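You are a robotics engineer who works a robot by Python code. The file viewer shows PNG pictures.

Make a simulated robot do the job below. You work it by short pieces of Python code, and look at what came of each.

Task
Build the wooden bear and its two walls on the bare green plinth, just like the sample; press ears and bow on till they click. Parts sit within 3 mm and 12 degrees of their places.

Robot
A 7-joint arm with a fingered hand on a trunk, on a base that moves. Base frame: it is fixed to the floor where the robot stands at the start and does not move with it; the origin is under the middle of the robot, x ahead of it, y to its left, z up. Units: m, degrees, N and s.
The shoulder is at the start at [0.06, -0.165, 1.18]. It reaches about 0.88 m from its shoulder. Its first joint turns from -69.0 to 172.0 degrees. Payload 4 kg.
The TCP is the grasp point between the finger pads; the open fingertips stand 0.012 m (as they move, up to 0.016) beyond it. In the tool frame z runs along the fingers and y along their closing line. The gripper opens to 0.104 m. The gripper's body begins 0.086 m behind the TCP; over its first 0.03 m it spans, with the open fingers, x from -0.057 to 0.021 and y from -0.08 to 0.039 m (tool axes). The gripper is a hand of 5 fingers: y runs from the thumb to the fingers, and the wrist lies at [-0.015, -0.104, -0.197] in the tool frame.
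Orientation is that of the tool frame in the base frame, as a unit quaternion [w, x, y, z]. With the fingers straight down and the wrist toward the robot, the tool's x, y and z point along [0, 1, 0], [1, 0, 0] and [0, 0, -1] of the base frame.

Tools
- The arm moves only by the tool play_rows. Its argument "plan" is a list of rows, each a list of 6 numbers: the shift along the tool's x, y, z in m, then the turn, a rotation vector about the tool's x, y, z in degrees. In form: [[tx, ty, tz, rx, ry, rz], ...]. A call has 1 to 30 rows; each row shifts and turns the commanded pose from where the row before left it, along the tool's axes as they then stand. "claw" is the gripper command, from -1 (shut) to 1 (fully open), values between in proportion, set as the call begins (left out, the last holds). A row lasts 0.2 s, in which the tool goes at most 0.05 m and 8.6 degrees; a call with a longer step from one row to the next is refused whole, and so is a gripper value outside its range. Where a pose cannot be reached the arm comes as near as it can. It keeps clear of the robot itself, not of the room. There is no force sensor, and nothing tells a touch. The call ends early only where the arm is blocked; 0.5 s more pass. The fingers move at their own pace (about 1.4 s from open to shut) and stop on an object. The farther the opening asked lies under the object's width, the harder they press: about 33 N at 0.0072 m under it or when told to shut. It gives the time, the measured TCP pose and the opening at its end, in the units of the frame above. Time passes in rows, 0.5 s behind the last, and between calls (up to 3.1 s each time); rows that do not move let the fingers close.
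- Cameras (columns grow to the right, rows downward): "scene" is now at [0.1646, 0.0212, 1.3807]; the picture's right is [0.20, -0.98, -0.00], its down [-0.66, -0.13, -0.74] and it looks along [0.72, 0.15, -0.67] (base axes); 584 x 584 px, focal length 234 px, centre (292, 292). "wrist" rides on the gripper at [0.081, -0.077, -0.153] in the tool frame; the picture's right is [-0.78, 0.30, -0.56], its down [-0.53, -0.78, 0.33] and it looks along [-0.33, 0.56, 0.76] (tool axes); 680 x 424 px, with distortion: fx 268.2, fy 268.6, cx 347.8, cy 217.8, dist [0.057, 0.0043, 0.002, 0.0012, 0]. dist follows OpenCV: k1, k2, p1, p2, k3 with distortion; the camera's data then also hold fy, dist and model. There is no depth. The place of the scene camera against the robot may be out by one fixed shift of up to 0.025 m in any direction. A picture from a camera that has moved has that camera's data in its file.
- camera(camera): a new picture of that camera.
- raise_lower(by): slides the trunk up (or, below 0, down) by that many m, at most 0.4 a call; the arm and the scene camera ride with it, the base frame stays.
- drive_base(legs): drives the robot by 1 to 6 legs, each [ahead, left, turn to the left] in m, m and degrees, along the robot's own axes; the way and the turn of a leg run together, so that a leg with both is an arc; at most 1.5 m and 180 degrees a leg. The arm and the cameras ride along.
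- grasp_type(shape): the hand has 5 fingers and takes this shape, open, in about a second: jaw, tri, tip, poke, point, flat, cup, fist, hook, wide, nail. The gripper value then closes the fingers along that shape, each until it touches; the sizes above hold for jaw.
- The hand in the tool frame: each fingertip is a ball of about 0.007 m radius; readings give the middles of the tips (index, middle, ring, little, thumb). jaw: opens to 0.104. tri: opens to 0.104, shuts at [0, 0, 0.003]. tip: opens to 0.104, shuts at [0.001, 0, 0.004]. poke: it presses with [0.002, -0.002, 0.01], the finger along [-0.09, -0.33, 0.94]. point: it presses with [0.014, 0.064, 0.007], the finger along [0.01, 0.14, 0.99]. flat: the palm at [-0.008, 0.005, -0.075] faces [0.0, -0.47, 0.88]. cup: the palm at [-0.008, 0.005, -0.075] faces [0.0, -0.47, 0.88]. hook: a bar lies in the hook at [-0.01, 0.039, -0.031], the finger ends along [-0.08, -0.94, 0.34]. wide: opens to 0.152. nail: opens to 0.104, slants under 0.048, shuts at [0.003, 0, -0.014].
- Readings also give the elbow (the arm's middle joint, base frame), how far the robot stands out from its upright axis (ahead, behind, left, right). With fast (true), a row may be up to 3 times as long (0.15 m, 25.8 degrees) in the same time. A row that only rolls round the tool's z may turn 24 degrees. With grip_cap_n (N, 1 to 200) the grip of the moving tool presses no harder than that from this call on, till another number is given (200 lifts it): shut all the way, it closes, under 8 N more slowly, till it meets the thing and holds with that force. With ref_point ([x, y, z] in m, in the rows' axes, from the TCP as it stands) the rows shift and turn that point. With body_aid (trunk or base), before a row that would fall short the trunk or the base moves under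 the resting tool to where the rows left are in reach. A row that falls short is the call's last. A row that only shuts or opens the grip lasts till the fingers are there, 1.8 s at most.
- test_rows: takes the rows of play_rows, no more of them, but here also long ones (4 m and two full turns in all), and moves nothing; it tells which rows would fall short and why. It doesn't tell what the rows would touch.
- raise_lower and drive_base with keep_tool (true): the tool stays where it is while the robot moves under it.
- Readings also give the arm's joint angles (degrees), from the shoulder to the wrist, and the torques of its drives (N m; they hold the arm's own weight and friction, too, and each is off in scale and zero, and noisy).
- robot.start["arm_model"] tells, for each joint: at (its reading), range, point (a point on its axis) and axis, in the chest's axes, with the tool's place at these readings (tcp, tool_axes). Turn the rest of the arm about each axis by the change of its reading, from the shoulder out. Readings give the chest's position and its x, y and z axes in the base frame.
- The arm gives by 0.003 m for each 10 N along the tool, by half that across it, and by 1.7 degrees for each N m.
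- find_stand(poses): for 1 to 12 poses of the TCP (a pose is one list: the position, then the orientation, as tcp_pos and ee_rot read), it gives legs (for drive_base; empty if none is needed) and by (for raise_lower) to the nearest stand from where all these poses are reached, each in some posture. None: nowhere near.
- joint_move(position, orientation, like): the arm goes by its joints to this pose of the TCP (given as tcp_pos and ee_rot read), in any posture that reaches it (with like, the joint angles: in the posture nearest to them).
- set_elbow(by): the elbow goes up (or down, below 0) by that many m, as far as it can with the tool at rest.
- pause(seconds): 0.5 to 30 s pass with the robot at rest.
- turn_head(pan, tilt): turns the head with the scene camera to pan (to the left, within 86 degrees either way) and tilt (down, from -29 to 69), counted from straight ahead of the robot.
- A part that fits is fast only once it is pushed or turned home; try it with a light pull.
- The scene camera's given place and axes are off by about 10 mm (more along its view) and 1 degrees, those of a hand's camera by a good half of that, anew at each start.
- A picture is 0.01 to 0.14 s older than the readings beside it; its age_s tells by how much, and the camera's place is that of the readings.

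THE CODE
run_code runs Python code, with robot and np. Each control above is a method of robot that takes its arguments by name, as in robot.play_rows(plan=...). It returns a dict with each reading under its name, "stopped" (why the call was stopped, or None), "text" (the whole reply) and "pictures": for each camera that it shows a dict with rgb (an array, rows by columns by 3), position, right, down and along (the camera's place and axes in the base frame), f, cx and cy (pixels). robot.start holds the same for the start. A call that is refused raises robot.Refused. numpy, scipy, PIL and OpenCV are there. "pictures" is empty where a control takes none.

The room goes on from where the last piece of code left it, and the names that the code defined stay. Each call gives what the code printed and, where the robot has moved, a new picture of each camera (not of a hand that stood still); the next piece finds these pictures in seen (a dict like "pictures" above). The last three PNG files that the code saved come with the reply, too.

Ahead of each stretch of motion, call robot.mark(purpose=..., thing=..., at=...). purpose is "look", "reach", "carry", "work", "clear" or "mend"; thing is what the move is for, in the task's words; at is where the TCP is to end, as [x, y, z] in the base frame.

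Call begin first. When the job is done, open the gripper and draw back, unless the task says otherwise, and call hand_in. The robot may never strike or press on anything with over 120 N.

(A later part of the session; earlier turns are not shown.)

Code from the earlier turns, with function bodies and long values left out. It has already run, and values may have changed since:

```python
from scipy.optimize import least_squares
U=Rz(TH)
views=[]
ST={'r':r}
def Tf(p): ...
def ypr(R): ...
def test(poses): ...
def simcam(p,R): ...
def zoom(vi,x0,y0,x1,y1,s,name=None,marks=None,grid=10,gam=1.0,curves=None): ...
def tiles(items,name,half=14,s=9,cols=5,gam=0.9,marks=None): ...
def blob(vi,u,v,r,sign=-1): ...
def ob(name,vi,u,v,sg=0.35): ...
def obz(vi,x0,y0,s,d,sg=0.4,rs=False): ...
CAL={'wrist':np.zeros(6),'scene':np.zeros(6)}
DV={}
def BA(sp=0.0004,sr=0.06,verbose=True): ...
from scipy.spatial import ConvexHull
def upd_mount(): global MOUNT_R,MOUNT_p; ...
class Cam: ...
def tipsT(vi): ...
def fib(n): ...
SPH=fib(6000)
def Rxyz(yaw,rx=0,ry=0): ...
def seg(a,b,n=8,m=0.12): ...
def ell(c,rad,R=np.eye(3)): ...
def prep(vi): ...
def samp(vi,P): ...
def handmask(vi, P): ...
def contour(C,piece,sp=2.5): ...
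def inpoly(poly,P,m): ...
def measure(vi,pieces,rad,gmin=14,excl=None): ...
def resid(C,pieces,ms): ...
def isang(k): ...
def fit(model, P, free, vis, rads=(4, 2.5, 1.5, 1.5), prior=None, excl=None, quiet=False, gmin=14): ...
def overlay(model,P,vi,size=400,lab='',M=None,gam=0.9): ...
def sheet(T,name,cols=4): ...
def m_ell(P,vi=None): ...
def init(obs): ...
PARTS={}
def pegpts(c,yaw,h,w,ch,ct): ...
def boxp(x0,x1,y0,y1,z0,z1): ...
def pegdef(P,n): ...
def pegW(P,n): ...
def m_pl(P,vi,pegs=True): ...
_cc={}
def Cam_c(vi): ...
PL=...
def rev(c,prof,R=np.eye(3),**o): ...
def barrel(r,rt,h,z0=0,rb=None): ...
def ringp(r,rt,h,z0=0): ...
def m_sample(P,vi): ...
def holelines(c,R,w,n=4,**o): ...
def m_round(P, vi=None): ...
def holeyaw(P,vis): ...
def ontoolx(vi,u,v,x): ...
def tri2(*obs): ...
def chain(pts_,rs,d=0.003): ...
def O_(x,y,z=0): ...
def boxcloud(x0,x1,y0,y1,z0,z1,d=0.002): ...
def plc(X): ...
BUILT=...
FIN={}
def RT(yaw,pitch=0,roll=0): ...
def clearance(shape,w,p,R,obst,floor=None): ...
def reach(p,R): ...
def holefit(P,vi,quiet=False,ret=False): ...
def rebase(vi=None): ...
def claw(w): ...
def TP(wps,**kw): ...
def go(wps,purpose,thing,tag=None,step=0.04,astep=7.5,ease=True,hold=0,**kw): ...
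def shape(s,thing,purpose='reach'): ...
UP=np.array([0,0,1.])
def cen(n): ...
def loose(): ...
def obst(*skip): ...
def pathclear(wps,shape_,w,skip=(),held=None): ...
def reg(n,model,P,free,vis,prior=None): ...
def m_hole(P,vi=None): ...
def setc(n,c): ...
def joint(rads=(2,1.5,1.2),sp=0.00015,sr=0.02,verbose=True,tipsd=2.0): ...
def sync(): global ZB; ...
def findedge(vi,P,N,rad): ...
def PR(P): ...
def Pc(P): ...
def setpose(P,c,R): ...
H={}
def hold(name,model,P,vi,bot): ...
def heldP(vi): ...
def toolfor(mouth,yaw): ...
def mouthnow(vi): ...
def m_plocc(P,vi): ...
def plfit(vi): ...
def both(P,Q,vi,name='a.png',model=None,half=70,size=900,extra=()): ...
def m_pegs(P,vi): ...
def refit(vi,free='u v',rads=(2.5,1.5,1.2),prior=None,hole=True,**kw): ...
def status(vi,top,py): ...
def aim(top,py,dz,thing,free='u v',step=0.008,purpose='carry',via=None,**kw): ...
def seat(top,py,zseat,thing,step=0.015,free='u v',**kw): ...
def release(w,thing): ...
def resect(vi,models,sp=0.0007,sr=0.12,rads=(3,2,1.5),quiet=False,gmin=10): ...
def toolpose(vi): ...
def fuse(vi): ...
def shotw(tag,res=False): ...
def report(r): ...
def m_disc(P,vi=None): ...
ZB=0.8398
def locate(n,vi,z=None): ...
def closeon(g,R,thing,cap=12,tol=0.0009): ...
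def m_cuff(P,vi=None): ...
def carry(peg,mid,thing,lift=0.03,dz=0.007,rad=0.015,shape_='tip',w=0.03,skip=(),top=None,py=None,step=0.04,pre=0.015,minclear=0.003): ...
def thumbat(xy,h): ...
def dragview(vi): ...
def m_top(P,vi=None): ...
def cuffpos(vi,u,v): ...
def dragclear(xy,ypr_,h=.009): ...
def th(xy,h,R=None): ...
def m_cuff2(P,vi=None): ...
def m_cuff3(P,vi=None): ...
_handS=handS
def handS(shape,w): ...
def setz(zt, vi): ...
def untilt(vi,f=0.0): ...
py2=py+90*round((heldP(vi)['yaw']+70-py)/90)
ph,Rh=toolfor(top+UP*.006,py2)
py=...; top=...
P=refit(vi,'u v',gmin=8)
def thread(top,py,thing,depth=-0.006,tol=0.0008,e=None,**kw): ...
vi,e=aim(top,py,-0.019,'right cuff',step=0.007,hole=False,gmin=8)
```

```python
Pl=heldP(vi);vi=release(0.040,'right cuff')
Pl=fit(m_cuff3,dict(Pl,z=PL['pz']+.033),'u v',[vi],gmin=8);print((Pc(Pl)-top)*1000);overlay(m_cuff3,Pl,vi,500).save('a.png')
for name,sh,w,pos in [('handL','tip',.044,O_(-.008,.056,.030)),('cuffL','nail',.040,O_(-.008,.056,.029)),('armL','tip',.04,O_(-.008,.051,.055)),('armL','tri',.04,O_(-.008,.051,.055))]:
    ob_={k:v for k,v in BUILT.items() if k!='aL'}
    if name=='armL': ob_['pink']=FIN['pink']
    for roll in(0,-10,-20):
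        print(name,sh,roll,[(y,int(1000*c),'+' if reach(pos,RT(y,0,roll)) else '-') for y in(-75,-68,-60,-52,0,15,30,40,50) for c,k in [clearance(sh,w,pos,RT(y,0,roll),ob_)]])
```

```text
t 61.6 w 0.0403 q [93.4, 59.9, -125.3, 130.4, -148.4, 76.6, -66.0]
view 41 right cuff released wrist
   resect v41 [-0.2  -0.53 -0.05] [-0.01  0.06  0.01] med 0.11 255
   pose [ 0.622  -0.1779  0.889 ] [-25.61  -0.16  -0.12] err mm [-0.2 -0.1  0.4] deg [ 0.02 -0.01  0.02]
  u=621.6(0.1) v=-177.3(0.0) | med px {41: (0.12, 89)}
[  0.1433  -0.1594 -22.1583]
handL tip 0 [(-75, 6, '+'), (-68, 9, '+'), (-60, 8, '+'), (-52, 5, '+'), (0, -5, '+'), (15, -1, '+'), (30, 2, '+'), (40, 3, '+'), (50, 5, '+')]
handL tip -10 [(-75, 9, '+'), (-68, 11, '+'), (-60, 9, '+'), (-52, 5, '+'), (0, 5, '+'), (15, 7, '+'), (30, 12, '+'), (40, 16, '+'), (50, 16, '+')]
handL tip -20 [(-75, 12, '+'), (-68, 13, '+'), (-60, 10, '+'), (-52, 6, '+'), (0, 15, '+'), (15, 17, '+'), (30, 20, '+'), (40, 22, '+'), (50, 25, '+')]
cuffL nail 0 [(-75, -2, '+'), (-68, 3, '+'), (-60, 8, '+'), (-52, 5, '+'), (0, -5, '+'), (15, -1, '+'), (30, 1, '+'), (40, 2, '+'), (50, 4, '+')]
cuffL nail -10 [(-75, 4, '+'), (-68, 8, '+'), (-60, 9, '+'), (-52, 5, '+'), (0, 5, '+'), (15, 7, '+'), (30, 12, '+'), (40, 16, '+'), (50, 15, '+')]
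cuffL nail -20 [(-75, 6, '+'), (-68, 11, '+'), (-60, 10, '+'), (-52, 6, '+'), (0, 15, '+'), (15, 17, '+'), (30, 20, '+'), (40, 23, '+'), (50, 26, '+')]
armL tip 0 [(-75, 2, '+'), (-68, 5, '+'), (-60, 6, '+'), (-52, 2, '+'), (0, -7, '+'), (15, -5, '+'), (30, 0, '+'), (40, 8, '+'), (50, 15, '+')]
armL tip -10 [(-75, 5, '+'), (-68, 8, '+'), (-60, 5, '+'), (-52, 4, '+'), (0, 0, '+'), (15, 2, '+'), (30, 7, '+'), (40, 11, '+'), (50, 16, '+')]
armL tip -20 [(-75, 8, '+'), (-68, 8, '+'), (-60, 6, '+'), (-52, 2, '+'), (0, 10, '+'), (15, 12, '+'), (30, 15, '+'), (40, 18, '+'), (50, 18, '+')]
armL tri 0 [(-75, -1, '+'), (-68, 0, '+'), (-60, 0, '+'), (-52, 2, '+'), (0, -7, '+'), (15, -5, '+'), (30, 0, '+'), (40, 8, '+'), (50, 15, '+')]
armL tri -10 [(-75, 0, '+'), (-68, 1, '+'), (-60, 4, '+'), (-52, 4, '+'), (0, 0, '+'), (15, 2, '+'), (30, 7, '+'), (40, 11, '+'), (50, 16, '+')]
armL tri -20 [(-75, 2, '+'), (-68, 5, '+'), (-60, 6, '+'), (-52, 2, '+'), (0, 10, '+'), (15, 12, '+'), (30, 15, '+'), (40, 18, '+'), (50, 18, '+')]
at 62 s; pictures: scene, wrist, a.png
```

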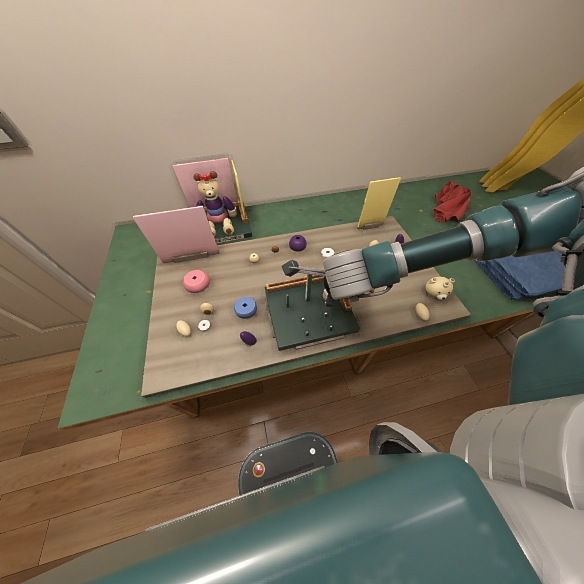

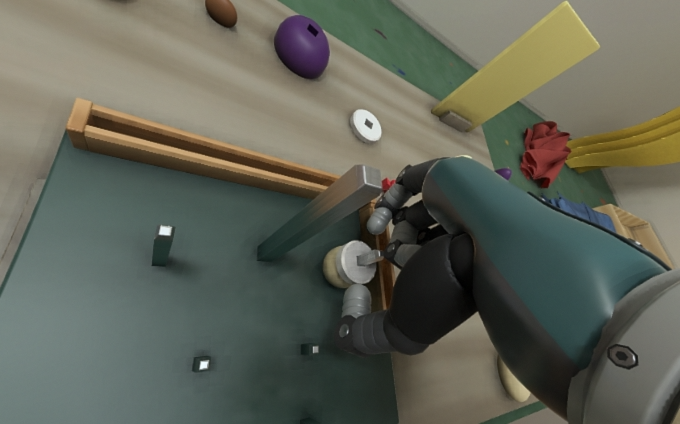

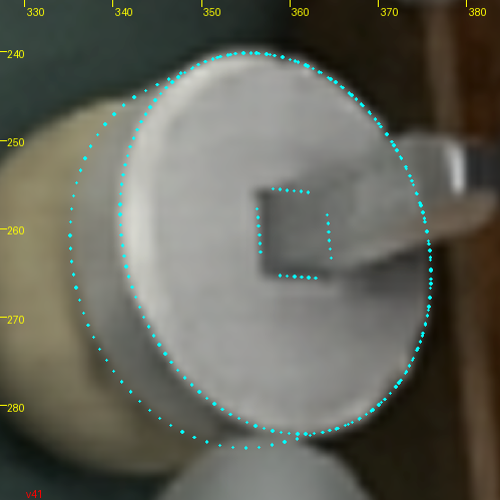

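```python
p0,R0=toolpose(vi)
wps=[(p0+UP*0.035,R0),(p0+[0.04,-0.005,0.06],R0),(np.array([0.74,-0.15,0.965]),RT(-22,0,-5))]
pathclear(wps,'nail',.04,['cuffR','handR','aR'])
vi=go(wps,'clear','right cuff')
shape('tip','left hand ball')
PARTS['handL'].update(z=.8628,rx=0,ry=0);g=cen('handL')+UP*(-.0114);Rg=RT(-21,0,-20);TIP={'tip':np.array([0,-.0008,.0032])}
g=g-Rg@TIP['tip']
wps=[(g+[-0.02,-0.02,0.06],Rg),(g+UP*0.025,Rg)]
pathclear(wps+[(g,Rg)],'tip',.06,['handL']);print(clearance('tip',.046,g,Rg,obst('handL'),ZB))
vi=go(wps,'reach','left hand ball',claw=claw(0.044));P=locate('handL',vi);overlay(m_round,P,vi,500).save('a.png')
```

```text
clearance (np.float64(0.0232), 'post', array([ 0.686, -0.179,  0.957]))
t 63.5 w 0.0405 q [102.8, 46.7, -118.2, 111.2, -127.8, 74.6, -83.9]
view 42 right cuff wrist
   pose [ 0.7394 -0.1505  0.9664] [-22.13   0.25  -4.8 ] err mm [-0.6 -0.5  1.4] deg [ 0.09 -0.31 -0.13]
tip 0.0963 [[0.0002, 0.0569, 0.0037], [-0.0093, -0.0029, -0.0485], [-0.0254, -0.0073, -0.0565], [-0.0359, -0.0072, -0.0621], [0.0015, -0.0578, 0.0019]]
clearance (np.float64(0.0409), 'earL', array([ 0.831, -0.007,  0.854]))
(np.float64(0.004257784834550193), 'floor')
t 66.6 w 0.0446 q [87.8, 7.2, -118.0, 66.3, -121.2, 78.5, -93.8]
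view 43 left hand ball wrist
   pose [ 0.8307 -0.0067  0.8781] [-20.78  -0.08 -20.02] err mm [-0.1  0.2 -1.3] deg [0.01 0.08 0.22]
  hole v43: du=-0.29 dv=0.82 yaw=-37.0(0.3) size=6.78 blur=0.44 rms=2.9 n=227
   handL at [ 0.8294 -0.0068  0.8628] yaw -37.0
at 67 s; pictures: scene, wrist, a.png
```

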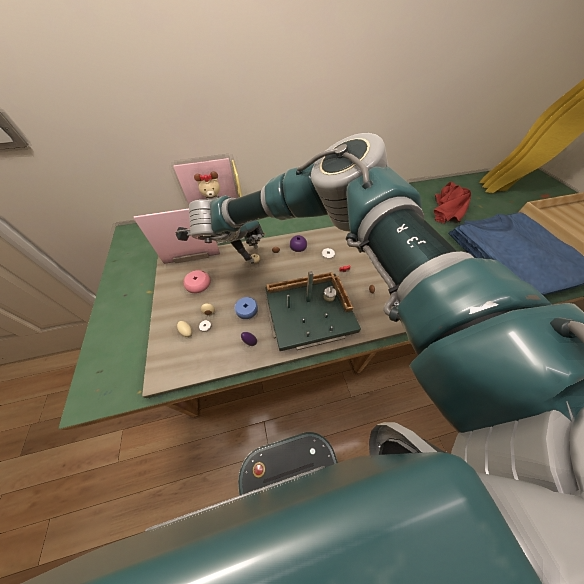

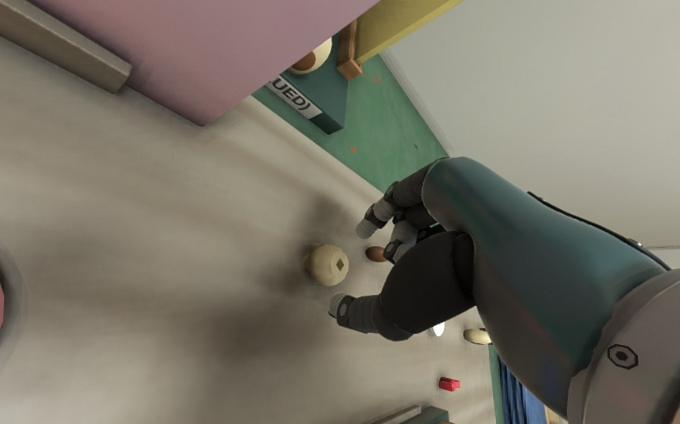

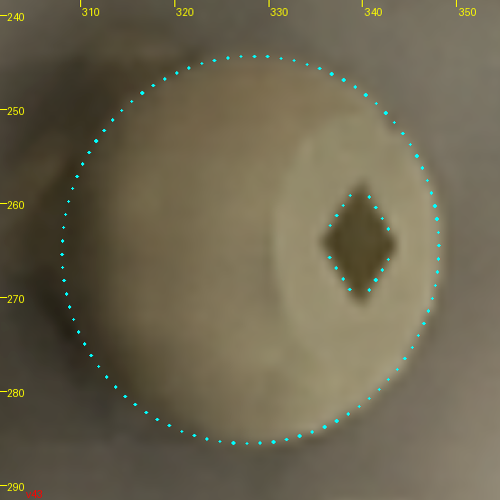

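```python
c=np.array([.8295,-.0072,.8630]);g=c+UP*(-.0114)-Rg@TIP['tip']
vi=go([(g,Rg)],'reach','left hand ball',step=0.012)
P=locate('handL',vi,.863);g2=Pc(P)+UP*(-.0114)-Rg@TIP['tip']
vi=closeon(g2,Rg,'left hand ball',cap=6,tol=0.0011)
P=locate('handL',vi);hold('handL',m_round,P,vi,[0,0,-.0228]);P=refit(vi,'u v z',prior=dict(z=.0003));overlay(m_round,P,vi,500,M=fit.M).save('a.png')
```

```text
t 67.7 w 0.0446 q [85.5, 6.2, -118.8, 63.9, -122.2, 76.9, -93.1]
view 44 left hand ball wrist
   pose [ 0.8316 -0.0076  0.8558] [-20.97  -0.18 -19.97] err mm [ 1.  -1.2  1.2] deg [0.09 0.16 0.03]
  hole v44: du=0.82 dv=-0.86 yaw=-35.0(1.1) size=6.84 blur=0.42 rms=5.8 n=238
   handL at [ 0.8302 -0.0076  0.863 ] yaw -35.0
   corr mm 1.5
t 69.4 w 0.0249 q [85.3, 6.0, -118.9, 63.8, -122.5, 77.0, -92.4]
[0.0004, 0.0187, 0.0045] [-0.0081, -0.0034, -0.0523] [0.0001, -0.0218, 0.0022]
view 45 left hand ball gripped wrist
   pose [ 0.8316 -0.0057  0.8547] [-21.23   0.36 -19.9 ] err mm [0.3 1.1 0.1] deg [-0.04 -0.37 -0.23]
  hole v45: du=0.56 dv=0.00 yaw=-35.2(0.8) size=6.93 blur=0.40 rms=4.2 n=226
   handL at [ 0.8307 -0.0076  0.863 ] yaw -35.2
   in hand: origin [-4.8 -0.1 -7.1] mouth [ 3.  -0.2 14.4]
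  u=830.5(0.1) v=-7.6(0.4) z=863.0(0.3) | med px {45: (0.06, 23)}
  hole v45: du=0.23 dv=-0.04 yaw=-35.2(0.8) size=6.95 blur=0.40 rms=4.1 n=224
   slip mm [-0.23  0.05  0.01] deg [np.float64(0.0), np.float64(0.0), np.float64(0.0)]
   in hand: origin [-4.8 -0.3 -7.1] mouth [ 3.  -0.5 14.4]
at 69 s; pictures: scene, wrist, a.png
```

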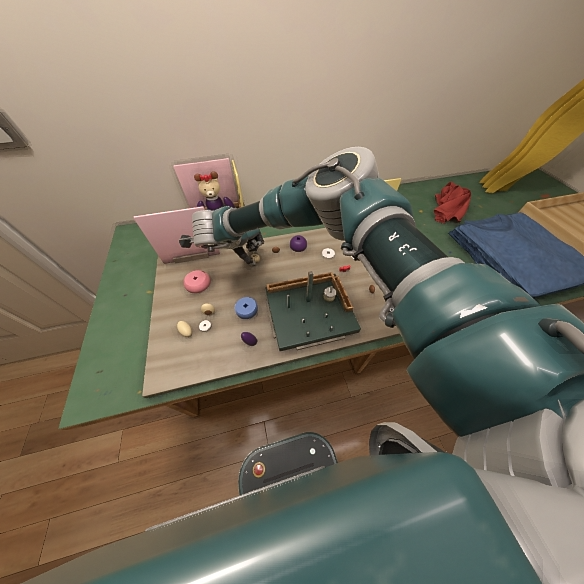

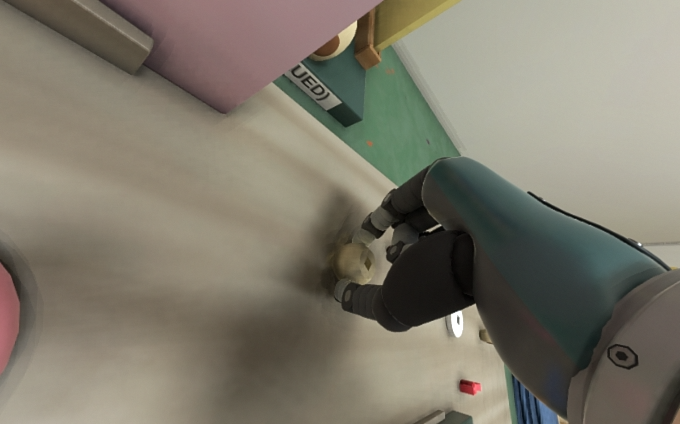

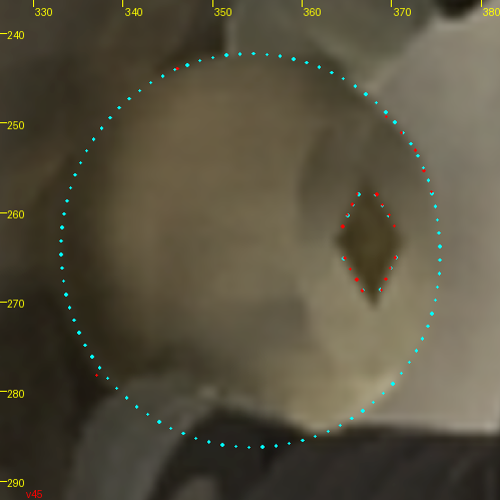

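```python
vi,top,py=carry('aL',[(0.77,-0.015,0.925),(0.67,-0.05,0.955)],'left hand ball',dz=0.006,w=.027,rad=.012)
P=refit(vi,'u v z',prior=dict(z=.0003),gmin=8);e=status(vi,top,py);both(P,PL,vi)
```

```text
hover [ 0.6226 -0.0629  0.9373] [ 13.3234   0.3589 -19.8993]
clearance (np.float64(0.0079), 'aL', array([ 0.623, -0.063,  0.937]))
t 71.7 w 0.0247 q [102.8, 35.7, -126.8, 133.0, -142.5, 80.8, -88.7]
view 46 left hand ball wrist
   resect v46 [-0.79 -0.27 -0.11] [ 0.16 -0.17 -0.05] med 0.14 176
   pose [ 0.6231 -0.0643  0.9373] [ 13.25   0.2  -20.38] err mm [ 0.5 -1.4 -0. ] deg [-0.51  0.04 -0.07]
  u=623.1(0.4) v=-65.9(0.4) z=946.0(0.4) | med px {46: (0.11, 45)}
  hole v46: du=0.15 dv=-0.08 yaw=-0.9(0.5) size=6.80 blur=0.45 rms=2.8 n=227
   slip mm [-0.19  0.39  0.35] deg [np.float64(0.0), np.float64(0.0), np.float64(-0.2)]
   in hand: origin [-4.5 -0.4 -7.5] mouth [ 3.2 -0.6 13.9]
>> mouth-target mm [ 0.29 -1.15  6.36] tilt -0.5 0.0 yaw err -0.3
at 72 s; pictures: scene, wrist, a.png
```

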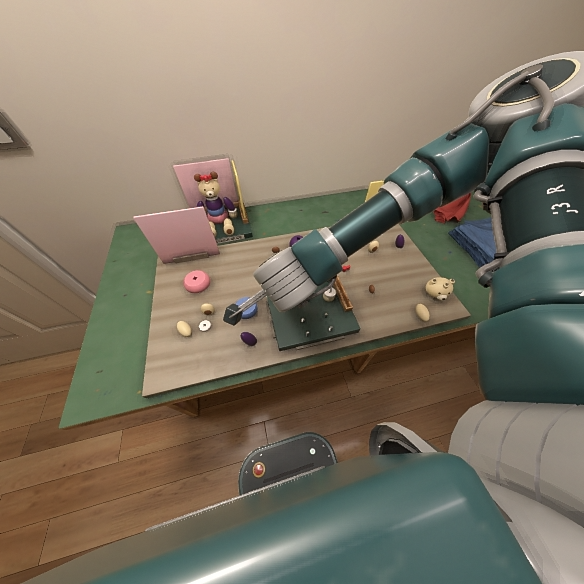

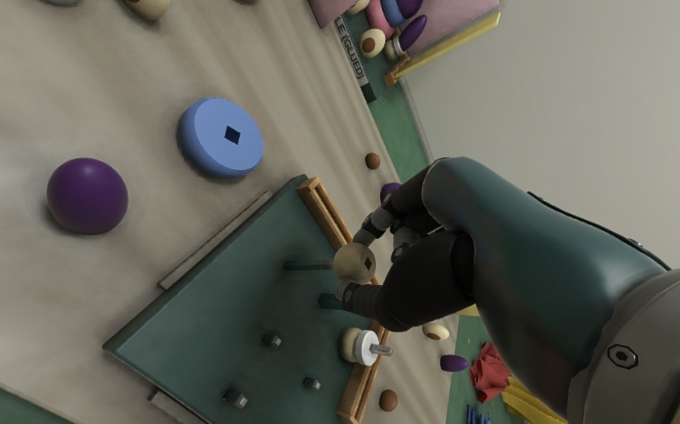

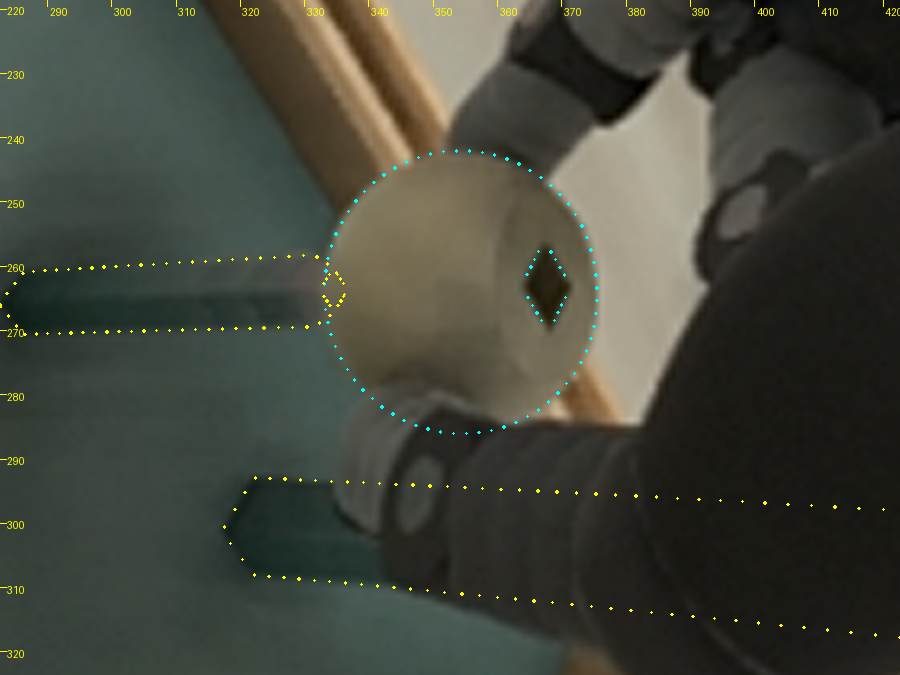

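```python
vi,e,ok=thread(top,py,'left hand ball',e=e,tol=0.001,gmin=8)
if ok: vi,e=aim(top,py,-0.030,'left hand ball',step=0.01,hole=False,gmin=8)
both(heldP(vi),PL,vi,half=55)
```

```text
t 72.5 w 0.0247 q [103.1, 35.6, -127.6, 133.1, -143.1, 79.8, -88.1]
view 47 left hand ball wrist
   resect v47 [-2.01  0.09  0.  ] [ 0.12 -0.36  0.  ] med 0.16 172
   pose [ 0.622  -0.0629  0.9336] [ 13.7    0.52 -19.94] err mm [-0.8  0.4  0.5] deg [ 0.   -0.17  0.19]
  u=621.9(0.1) v=-64.6(0.1) | med px {47: (0.11, 44)}
  hole v47: du=0.17 dv=-0.10 yaw=-0.3(0.5) size=6.77 blur=0.45 rms=2.7 n=227
   slip mm [-0.02  0.01  0.  ] deg [np.float64(0.0), np.float64(0.0), np.float64(0.2)]
   in hand: origin [-4.5 -0.4 -7.6] mouth [ 3.2 -0.6 13.9]
>> mouth-target mm [-0.78  0.38  2.68] tilt 0.0 -0.2 yaw err 0.3
t 73.4 w 0.0249 q [101.7, 35.2, -128.0, 132.4, -144.4, 79.9, -87.2]
view 48 left hand ball wrist
   resect v48 [-2.65 -0.54 -0.44] [-0.04 -0.47  0.05] med 0.1 158
   pose [ 0.6213 -0.0627  0.9251] [ 13.41   0.66 -19.92] err mm [-1.5  0.5  0.1] deg [ 0.05 -0.3   0.06]
  u=621.7(0.1) v=-64.6(0.1) | med px {48: (0.09, 45)}
  hole v48: du=0.06 dv=0.02 yaw=0.3(0.4) size=6.82 blur=0.44 rms=2.2 n=228
   slip mm [ 0.51 -0.11  0.  ] deg [np.float64(0.0), np.float64(0.0), np.float64(0.9)]
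   in hand: origin [-4.7  0.  -7.5] mouth [ 3.  -0.1 14. ]
>> mouth-target mm [-0.91  0.44 -5.88] tilt 0.0 -0.3 yaw err 0.9
entered [13.32, -0.97, 4.58, 1.16, -0.51, 0.29, 0.06]
t 74.5 w 0.025 q [98.1, 33.9, -129.2, 130.1, -147.4, 80.0, -85.0]
view 49 left hand ball wrist
   resect v49 [-0.61 -0.16 -0.  ] [ 0.04 -0.1  -0.2 ] med 0.17 128
   pose [ 0.6226 -0.0633  0.9001] [ 12.17   0.41 -19.33] err mm [ 0.2 -0.1 -0.8] deg [ 0.57  0.07 -0.32]
  u=622.7(0.2) v=-65.2(0.1) | med px {49: (0.07, 33)}
   slip mm [-0.26  0.    0.  ] deg [np.float64(0.0), np.float64(0.0), np.float64(0.0)]
   in hand: origin [-4.7 -0.2 -7.5] mouth [ 3.1 -0.4 13.9]
>> mouth-target mm [ -0.08   0.02 -30.87] tilt 0.6 0.1 yaw err -0.3
at 75 s; pictures: scene, wrist, a.png
```

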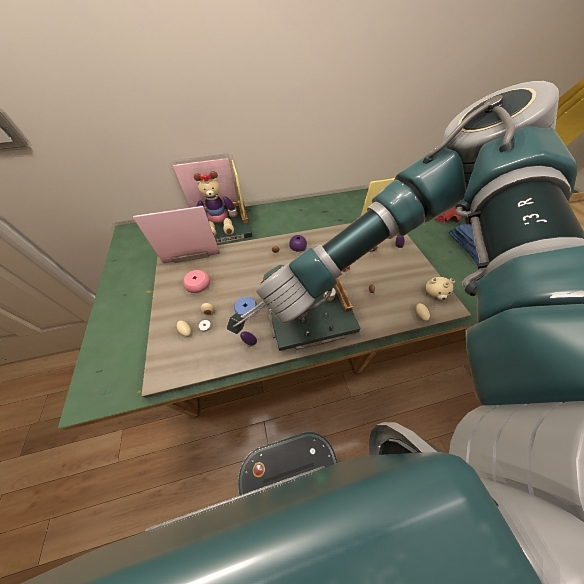

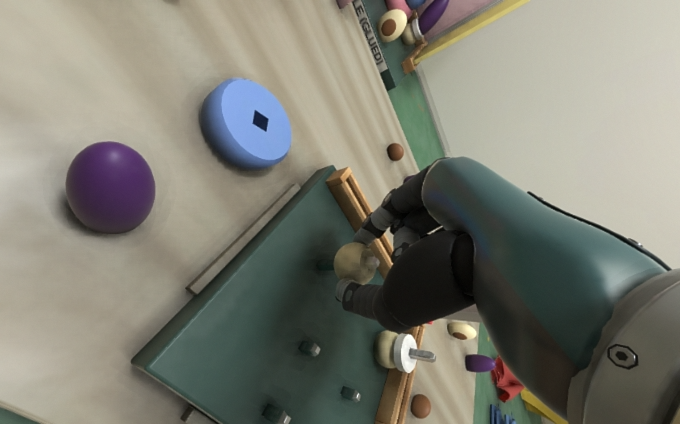

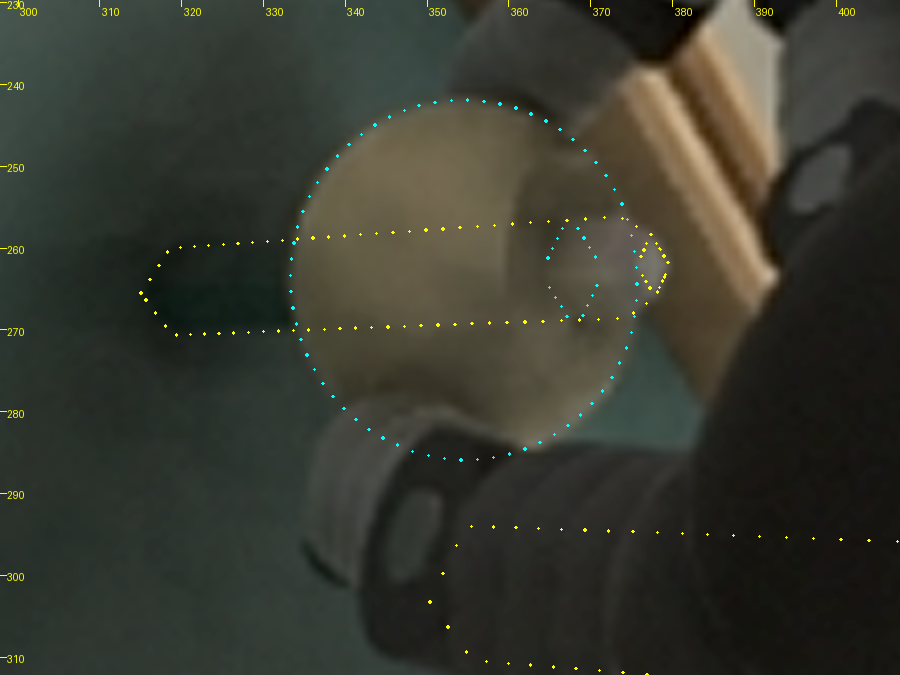

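```python
def resect(vi,models,sp=0.0007,sr=0.12,rads=(3,2,1.5),quiet=False,gmin=10):
    DV.setdefault(vi,np.zeros(6));cs=np.array([.001]*3+[.001745]*3);base=CAL[views[vi]['cam']]
    rob=lambda r,c:np.sign(r)*c*np.sqrt(np.log1p((r/c)**2))
    for rad in rads:
        _cc.pop(vi,None);pc=models(vi);m=measure(vi,pc,rad,gmin)
        o=least_squares(lambda x:np.r_[rob(resid(Cam(vi,base+x*cs),pc,m),0.5 if rad<2.5 else 1.4)/0.5,x[:3]/(sp*1000),x[3:]/(sr*10)],DV[vi]/cs)
        DV[vi]=o.x*cs
    _cc.pop(vi,None);r=resid(Cam(vi),pc,m)
    if not quiet: print(f'   resect v{vi}',(DV[vi][:3]*1000).round(2),np.degrees(DV[vi][3:]).round(2),'med',np.median(abs(r)).round(2),len(r))
vi=release(0.042,'left hand ball')
p0,R0=toolpose(vi)
wps=[(p0+[0,0.004,0.035],R0),(p0+[0.01,0.05,0.055],RT(10,0,-15)),(np.array([.655,0.06,0.95]),RT(4,0,-8))]
pathclear(wps,'tip',.042,['handL','aL'])
vi=go(wps,'clear','left hand ball')
shape('tri','left foot');TIP['tri']=np.array([0,-.0005,.003])
g=cen('footL');Rg=RT(-2);g=g-Rg@TIP['tri']
wps=[(g+[-0.004,-0.012,0.062],Rg),(g+UP*0.033,Rg)]
pathclear(wps+[(g,Rg)],'tri',.036,['footL']);print(clearance('tri',.036,g,Rg,obst('footL'),ZB))
vi=go(wps,'reach','left foot',claw=claw(0.038),step=0.025,hold=1);print(ST['r']['fingertips'])
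P=fit(m_ell,PARTS['footL'],'u v yaw',[vi]);overlay(m_ell,P,vi,600,M=fit.M).save('a.png')
```

```text
t 76.3 w 0.0422 q [98.1, 33.9, -129.2, 130.0, -147.4, 80.0, -85.0]
view 50 left hand ball released wrist
   resect v50 [-0.61 -0.   -0.28] [ 0.01 -0.01 -0.03] med 0.16 136
   pose [ 0.6225 -0.0629  0.9002] [ 12.31   0.29 -19.33] err mm [-0.1  0.3  0.1] deg [-0.03  0.12  0.14]
clearance (np.float64(0.0182), 'post', array([ 0.622, -0.063,  0.905]))
t 78.0 w 0.0422 q [98.9, 19.9, -114.1, 117.4, -128.7, 80.3, -79.1]
view 51 left hand ball wrist
   pose [0.6549 0.0614 0.9512] [ 3.82 -0.71 -8.21] err mm [-0.1  1.4  1.2] deg [-0.26  0.7  -0.18]
tri 0.0997 [[0.0084, 0.0587, 0.0028], [-0.0105, 0.0546, 0.0043], [-0.0247, -0.0072, -0.0549], [-0.0363, -0.0082, -0.0617], [-0.0003, -0.0586, 0.0021]]
clearance (np.float64(0.003), 'cuffL', array([0.674, 0.143, 0.862]))
(np.float64(0.002952327911273504), 'cuffL')
t 80.8 w 0.0388 q [88.9, 9.1, -113.5, 103.2, -135.0, 77.0, -69.6]
view 52 left foot wrist
   pose [0.6745 0.1421 0.8922] [-1.57  0.33 -0.16] err mm [ 0.7 -0.9 -2.4] deg [-0.17 -0.32  0.43]
[[0.0098, 0.0261, 0.0036], [-0.0086, 0.0261, 0.0044], [-0.025, -0.0068, -0.0558], [-0.0363, -0.0082, -0.0617], [-0.0002, -0.0262, 0.003]]
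  u=672.5(0.1) v=143.4(0.1) yaw=-1.5(1.2) | med px {52: (0.15, 37)}
at 81 s; pictures: scene, wrist, a.png
```

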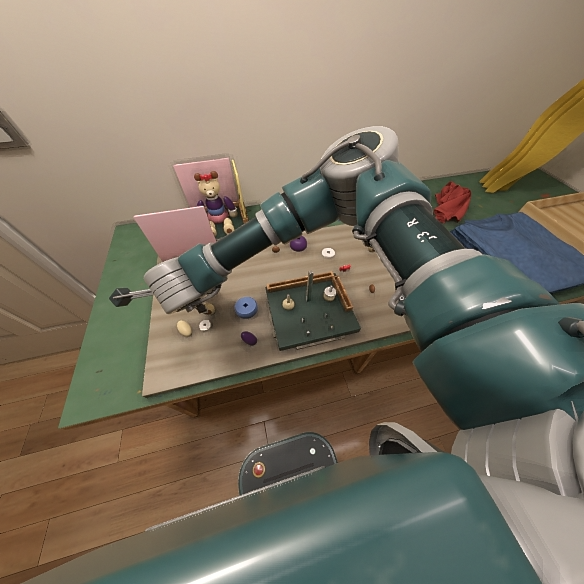

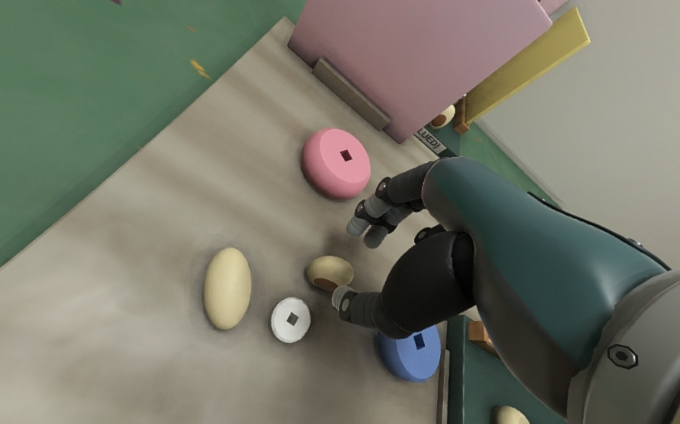

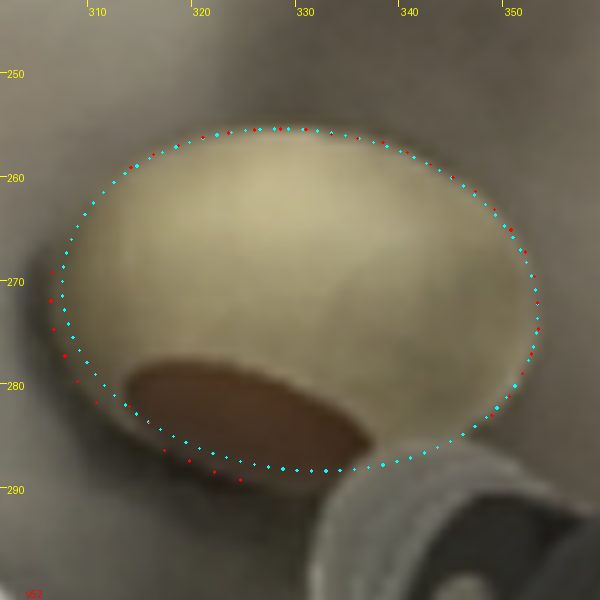

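```python
def trunc(X,z0):
    X=X.copy();X[:,2]=np.maximum(X[:,2],z0);return X
def ellT(rad,R0,c0,zcut):
    # ellipsoid cut flat at z=zcut (points under the cut are pulled to the cut's rim along the rays from the centre)
    X=(SPH*rad)@R0.T;d=c0[2]-zcut;t=np.minimum(1,d/np.maximum(-X[:,2],1e-9));return X*t[:,None]+c0
def m_foot(P,vi=None):
    c=Pc(P);R=PR(P)
    A=ellT([P['a'],P['b'],P['c']],np.eye(3),np.zeros(3),-P['zb'])@R.T+c
    B=(SPH[::2]*[P['sa'],P['sb'],P['sc']]+[-P['sx'],0,P['sz']])@R.T+c
    body=lambda X:np.linalg.norm(((X-c)@R)/[P['a'],P['b'],P['c']],axis=1)
    return [('hull',A,dict(keep=lambda X,p,C:~inpoly(C(B)[ConvexHull(C(B)).vertices],p,1.0),top=1)),('hull',B,dict(occ=1))]
def m_leg(P,vi=None): return [('hull',ellT([P['a'],P['b'],P['c']],np.eye(3),np.zeros(3),-P['zb'])@PR(P).T+Pc(P),{})]
def m_arm(P,vi=None):
    # origin = ellipsoid centre; leans toward local +y
    return [('hull',ellT([P['a'],P['b'],P['c']],Rxyz(0,-P['tilt']),np.zeros(3),-P['zb'])@PR(P).T+Pc(P),{})]
def visible(c,n=8,dmax=0.42,upto=None):
    out=[]
    for vi,v in enumerate(views[:upto]):
        if v['cam']!='wrist': continue
        C=Cam(vi);Y=C.R@(c-C.c)
        if Y[2]<.05 or np.abs(Y[:2]/Y[2]).max()>1.5: continue
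        p=C(c);m=.02*268/Y[2]
        if not(m<p[0,0]<680-m and m<p[0,1]<424-m) or handmask(vi,p+np.array([[0,0],[m/2,0],[0,m/2],[0,-m/2]])).any() or np.linalg.norm(Y)>dmax: continue
        d=(c-C.c)/np.linalg.norm(Y)
        if any(d@o[2]>0.997 for o in out): continue
        out.append((np.linalg.norm(Y),vi,d))
    return [o[1] for o in sorted(out,key=lambda o:o[0])[:n]]
T=[]
for n,mod,ini,free in [('footL',m_foot,dict(a=.0107,b=.0168,c=.0233,zb=.019,sa=.003,sb=.009,sc=.012,sx=.0095,sz=-.002),'u v z a b c yaw'),('footR',m_foot,dict(a=.0107,b=.0168,c=.0233,zb=.019,sa=.003,sb=.009,sc=.012,sx=.0095,sz=-.002),'u v z a b c yaw'),
    ('legL',m_leg,dict(a=.025,b=.0135,c=.0145,zb=.013,z=.853),'u v z a b c yaw'),('legR',m_leg,dict(a=.025,b=.0135,c=.0145,zb=.013,z=.853),'u v z a b c yaw'),
    ('armL',m_arm,dict(a=.0135,b=.0135,c=.034,tilt=20,zb=.018,yaw=-17,z=.858),'u v z a b c tilt yaw'),('armR',m_arm,dict(a=.0135,b=.0135,c=.034,tilt=20,zb=.018,yaw=0,z=.858),'u v z a b c tilt yaw')]:
    P=dict(PARTS[n],rx=0,ry=0,**ini);vis=visible(Pc(P),dmax=.5);print(n,vis)
    PARTS[n]=fit(mod,P,free,vis,rads=(5,3,2,1.5),prior=dict(yaw=60,a=.002,b=.002,c=.003))
    T+=[overlay(mod,PARTS[n],v,220,n) for v in (vis*4)[:4]]
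sheet(T,'a.png',8)
```

```text
footL [52, 51, 2]
  u=672.0(0.2) v=143.5(0.1) z=857.8(0.4) a=11.7(0.3) b=16.9(0.1) c=23.4(0.6) yaw=0.4(1.3) | med px {52: (0.09, 32), 51: (0.1, 35), 2: (0.28, 19)}
footR [9, 8, 16, 21, 14, 19]
  u=776.8(0.0) v=-387.7(0.1) z=857.9(0.1) a=11.0(0.1) b=16.8(0.1) c=24.2(0.1) yaw=0.7(0.8) | med px {9: (0.12, 48), 8: (0.08, 36), 16: (0.09, 39), 21: (0.09, 25), 14: (0.08, 23), 19: (0.11, 22)}
legL [52, 51, 2]
  u=633.8(0.1) v=206.0(0.0) z=851.7(0.3) a=25.4(0.1) b=13.6(0.1) c=16.5(1.1) yaw=28.3(0.2) | med px {52: (0.14, 83), 51: (0.24, 77), 2: (0.53, 37)}
legR [36, 29]
  u=522.1(0.2) v=-408.6(0.8) z=850.3(0.5) a=25.7(0.1) b=14.0(1.2) c=15.1(0.5) yaw=-8.7(1.1) | med px {36: (0.08, 51), 29: (0.08, 29)}
armL [46, 51, 1, 2]
  u=561.6(0.1) v=49.5(0.0) z=857.8(0.2) a=14.7(0.1) b=12.6(0.1) c=35.2(0.2) tilt=21.3(0.3) yaw=3.8(0.9) | med px {46: (0.08, 81), 51: (0.17, 28), 1: (0.1, 44), 2: (0.17, 17)}
armR [9, 8, 21]
  u=775.9(0.2) v=-483.1(0.2) z=856.7(0.2) a=13.9(0.1) b=13.5(0.1) c=34.4(0.3) tilt=20.1(0.4) yaw=-1.2(1.5) | med px {9: (0.08, 53), 8: (0.1, 45), 21: (0.1, 34)}
at 81 s; pictures: a.png
```

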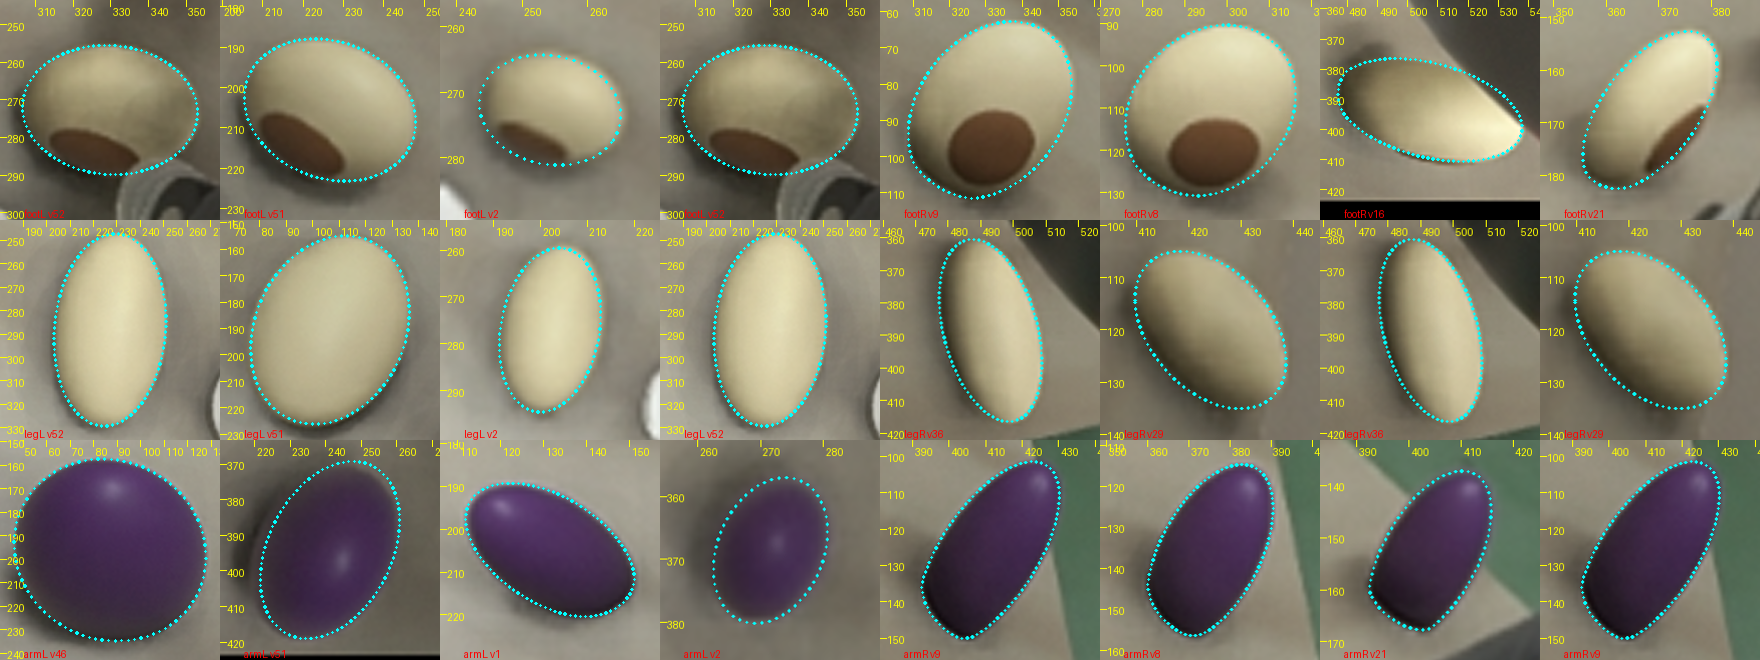

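```python
def m_sample2(P,vi):
    O=np.array([P['su'],P['sv'],P['sz']]);R=Rxyz(P['syaw']);w=lambda X:np.array(X)@R.T+O
    pc=[];E=lambda rad,R0,c,zc:('hull',w(ellT(rad,R0,np.array(c),zc)[::2]),{})
    for s in(1,-1):
        pc.append(E([.0254,.0137,P['lc']],np.eye(3),[-.060+P['ldx'],s*.030,P['lz']],0))
        pc.append(E([.011,.0168,.0242],np.eye(3),[-.099+P['fdx'],s*.030,P['fz']],0))
        pc.append(E([P['aa'],P['ab'],P['ac']],Rxyz(0,s*P['atilt']),[-.008+P['adx'],s*(.056-P['ady']),P['az']],.033))
        pc.append(rev(w([-.008,s*.056,0]),barrel(.0154,.0101,.0228)))
        pc.append(rev(w([-.008,s*.056,.023]),[(.014,0),(.015,.001),(.015,.0083),(.0133,.01)],top=1,keep=lambda X,p,C:((X-X.mean(0))@(C.c-X.mean(0)))>-0.001))
        pc.append(ell(w([P['ex'],s*P['ey'],P['ez']]),[.007,.0127,.0125],R))
    pc.append(rev(w([0,0,0]),barrel(P['r1'],.0293,.026)))
    pc.append(rev(w([0,0,.026]),barrel(P['r2'],.0265,.024)))
    z=np.linspace(-.034,0,25);pc.append(rev(w([0,0,.084]),list(zip(.0292*np.sqrt(np.clip(1-((z+.0243)/.0282)**2,1e-4,1)),z))))
    pc.append(rev(w([0,0,.084]),[(.0208,0.001),(.0208,.0083),(.019,.01)]))
    pc.append(ell(w([0,0,P['Hz']]),[P['Ha'],P['Hb'],P['Hc']],R))
    pc.append(('line',w(seg([PL['xf'],PL['yl'],0],[PL['xf'],PL['yr'],0],30)),{}))
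    pc.append(('line',w(seg([PL['xf'],PL['yl'],0],[0,PL['yl'],0],20)),{}))
    pc.append(('line',w(seg([PL['xf'],PL['yr'],0],[-.065,PL['yr'],0],12)),{}))
    pc.append(('hull',boxp(.891,.898,.097,.274,.84,1.017),dict(occ=1)))
    return pc
SM2=dict(su=1.075,sv=.088,sz=.8435,syaw=1.,ldx=0,lz=.012,lc=.0152,fdx=0,fz=.018,adx=0,ady=.0052,az=.0505,aa=.014,ab=.0133,ac=.0347,atilt=20.3,ex=.005,ey=.0246,ez=.156,r1=.037,r2=.030,Hz=.12,Ha=.028,Hb=.0335,Hc=.029)
SM2=fit(m_sample2,SM2,list(SM2),[4,2],rads=(3,2,1.5,1.2),prior=dict(aa=.0003,ab=.0003,ac=.0005,atilt=.7,lc=.0005,az=.001,lz=.001,fz=.001),gmin=10)
overlay(m_sample2,SM2,4,1100).save('a.png')
```

```text
su=1075.1(0.2) sv=87.3(0.1) sz=844.1(0.1) syaw=1.1(0.1) ldx=0.7(0.2) lz=10.8(0.2) lc=15.6(0.2) fdx=0.7(0.2) fz=17.8(0.2) adx=-0.4(0.2) ady=5.5(0.1) az=50.1(0.1) aa=14.1(0.2) ab=13.4(0.1) ac=34.6(0.2) atilt=19.7(0.2) ex=5.9(0.2) ey=24.5(0.1) ez=153.2(0.1) r1=36.9(0.2) r2=30.0(0.2) Hz=119.2(0.2) Ha=28.0(0.7) Hb=33.4(0.2) Hc=28.3(0.2) | med px {4: (0.16, 598), 2: (0.23, 155)}
at 81 s; pictures: a.png
```

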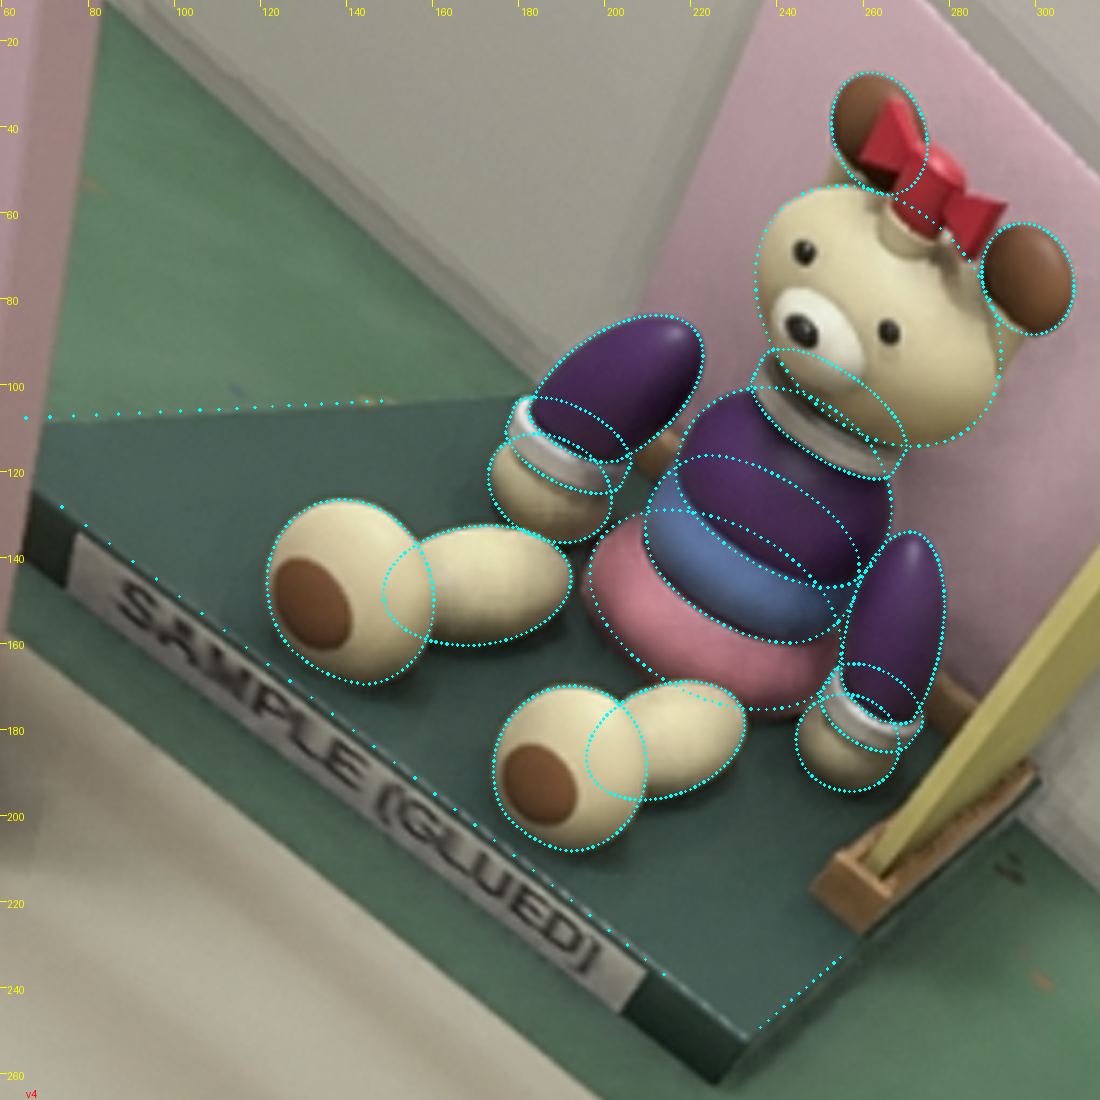

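```python
for n in('footL','footR'): PARTS[n].update(a=.011,b=.0168,c=.0242,zb=.018,z=.8578)
for n in('legL','legR'): PARTS[n].update(a=.0254,b=.0137,c=.0156,zb=.011,z=.8508)
for n in('armL','armR'): PARTS[n].update(a=.0141,b=.0133,c=.0347,tilt=20.2,zb=.0172,z=.857)
P=PARTS['footL']=fit(m_foot,PARTS['footL'],'u v yaw',[52,51,1]);P=fit(m_foot,P,'u v',[52])
Rg=RT(P['yaw']);g=Pc(P)+UP*.001-Rg@TIP['tri'];rebase(52)
vi=go([(g+UP*.02,Rg),(g,Rg)],'reach','left foot',step=0.015)
P=fit(m_foot,P,'u v',[vi],gmin=8);I0=overlay(m_foot,P,vi,500,M=fit.M);g=Pc(P)+UP*.001-Rg@TIP['tri']
vi=closeon(g,Rg,'left foot',cap=8,tol=0.0012)
P=fit(m_foot,P,'u v yaw',[vi],gmin=8,prior=dict(yaw=2));hold('footL',m_foot,P,vi,[0,0,-.018]);sheet([I0,overlay(m_foot,P,vi,500,M=fit.M)],'a.png')
```

```text
u=672.2(0.1) v=143.4(0.1) yaw=-1.4(0.9) | med px {52: (0.12, 31), 51: (0.25, 35), 1: (0.5, 29)}
  u=672.3(0.1) v=143.4(0.1) | med px {52: (0.09, 31)}
t 82.1 w 0.039 q [85.7, 8.2, -115.6, 101.1, -138.5, 75.3, -67.9]
view 53 left foot wrist
   pose [0.6724 0.1437 0.8623] [-1.59  0.28  0.38] err mm [-0.4  0.3  0.5] deg [ 0.37 -0.29 -0.17]
  u=671.7(0.1) v=143.8(0.1) | med px {53: (0.07, 41)}
   corr mm 0.6
t 83.7 w 0.0163 q [85.7, 8.2, -115.6, 101.1, -138.5, 75.3, -67.8]
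[0.009, 0.0141, 0.0047] [-0.0088, 0.0157, 0.0033] [-0.0008, -0.016, 0.0033]
view 54 left foot gripped wrist
   pose [0.672  0.1436 0.862 ] [-1.59  0.27  0.37] err mm [-0.4 -0.  -0.3] deg [-0.01  0.    0.  ]
  u=670.9(0.4) v=144.7(0.4) yaw=13.3(5.1) | med px {54: (0.28, 22)}
   in hand: origin [ 1.  -1.2  4.2] mouth [ 0.9 -1.2 22.2]
at 84 s; pictures: scene, wrist, a.png
```

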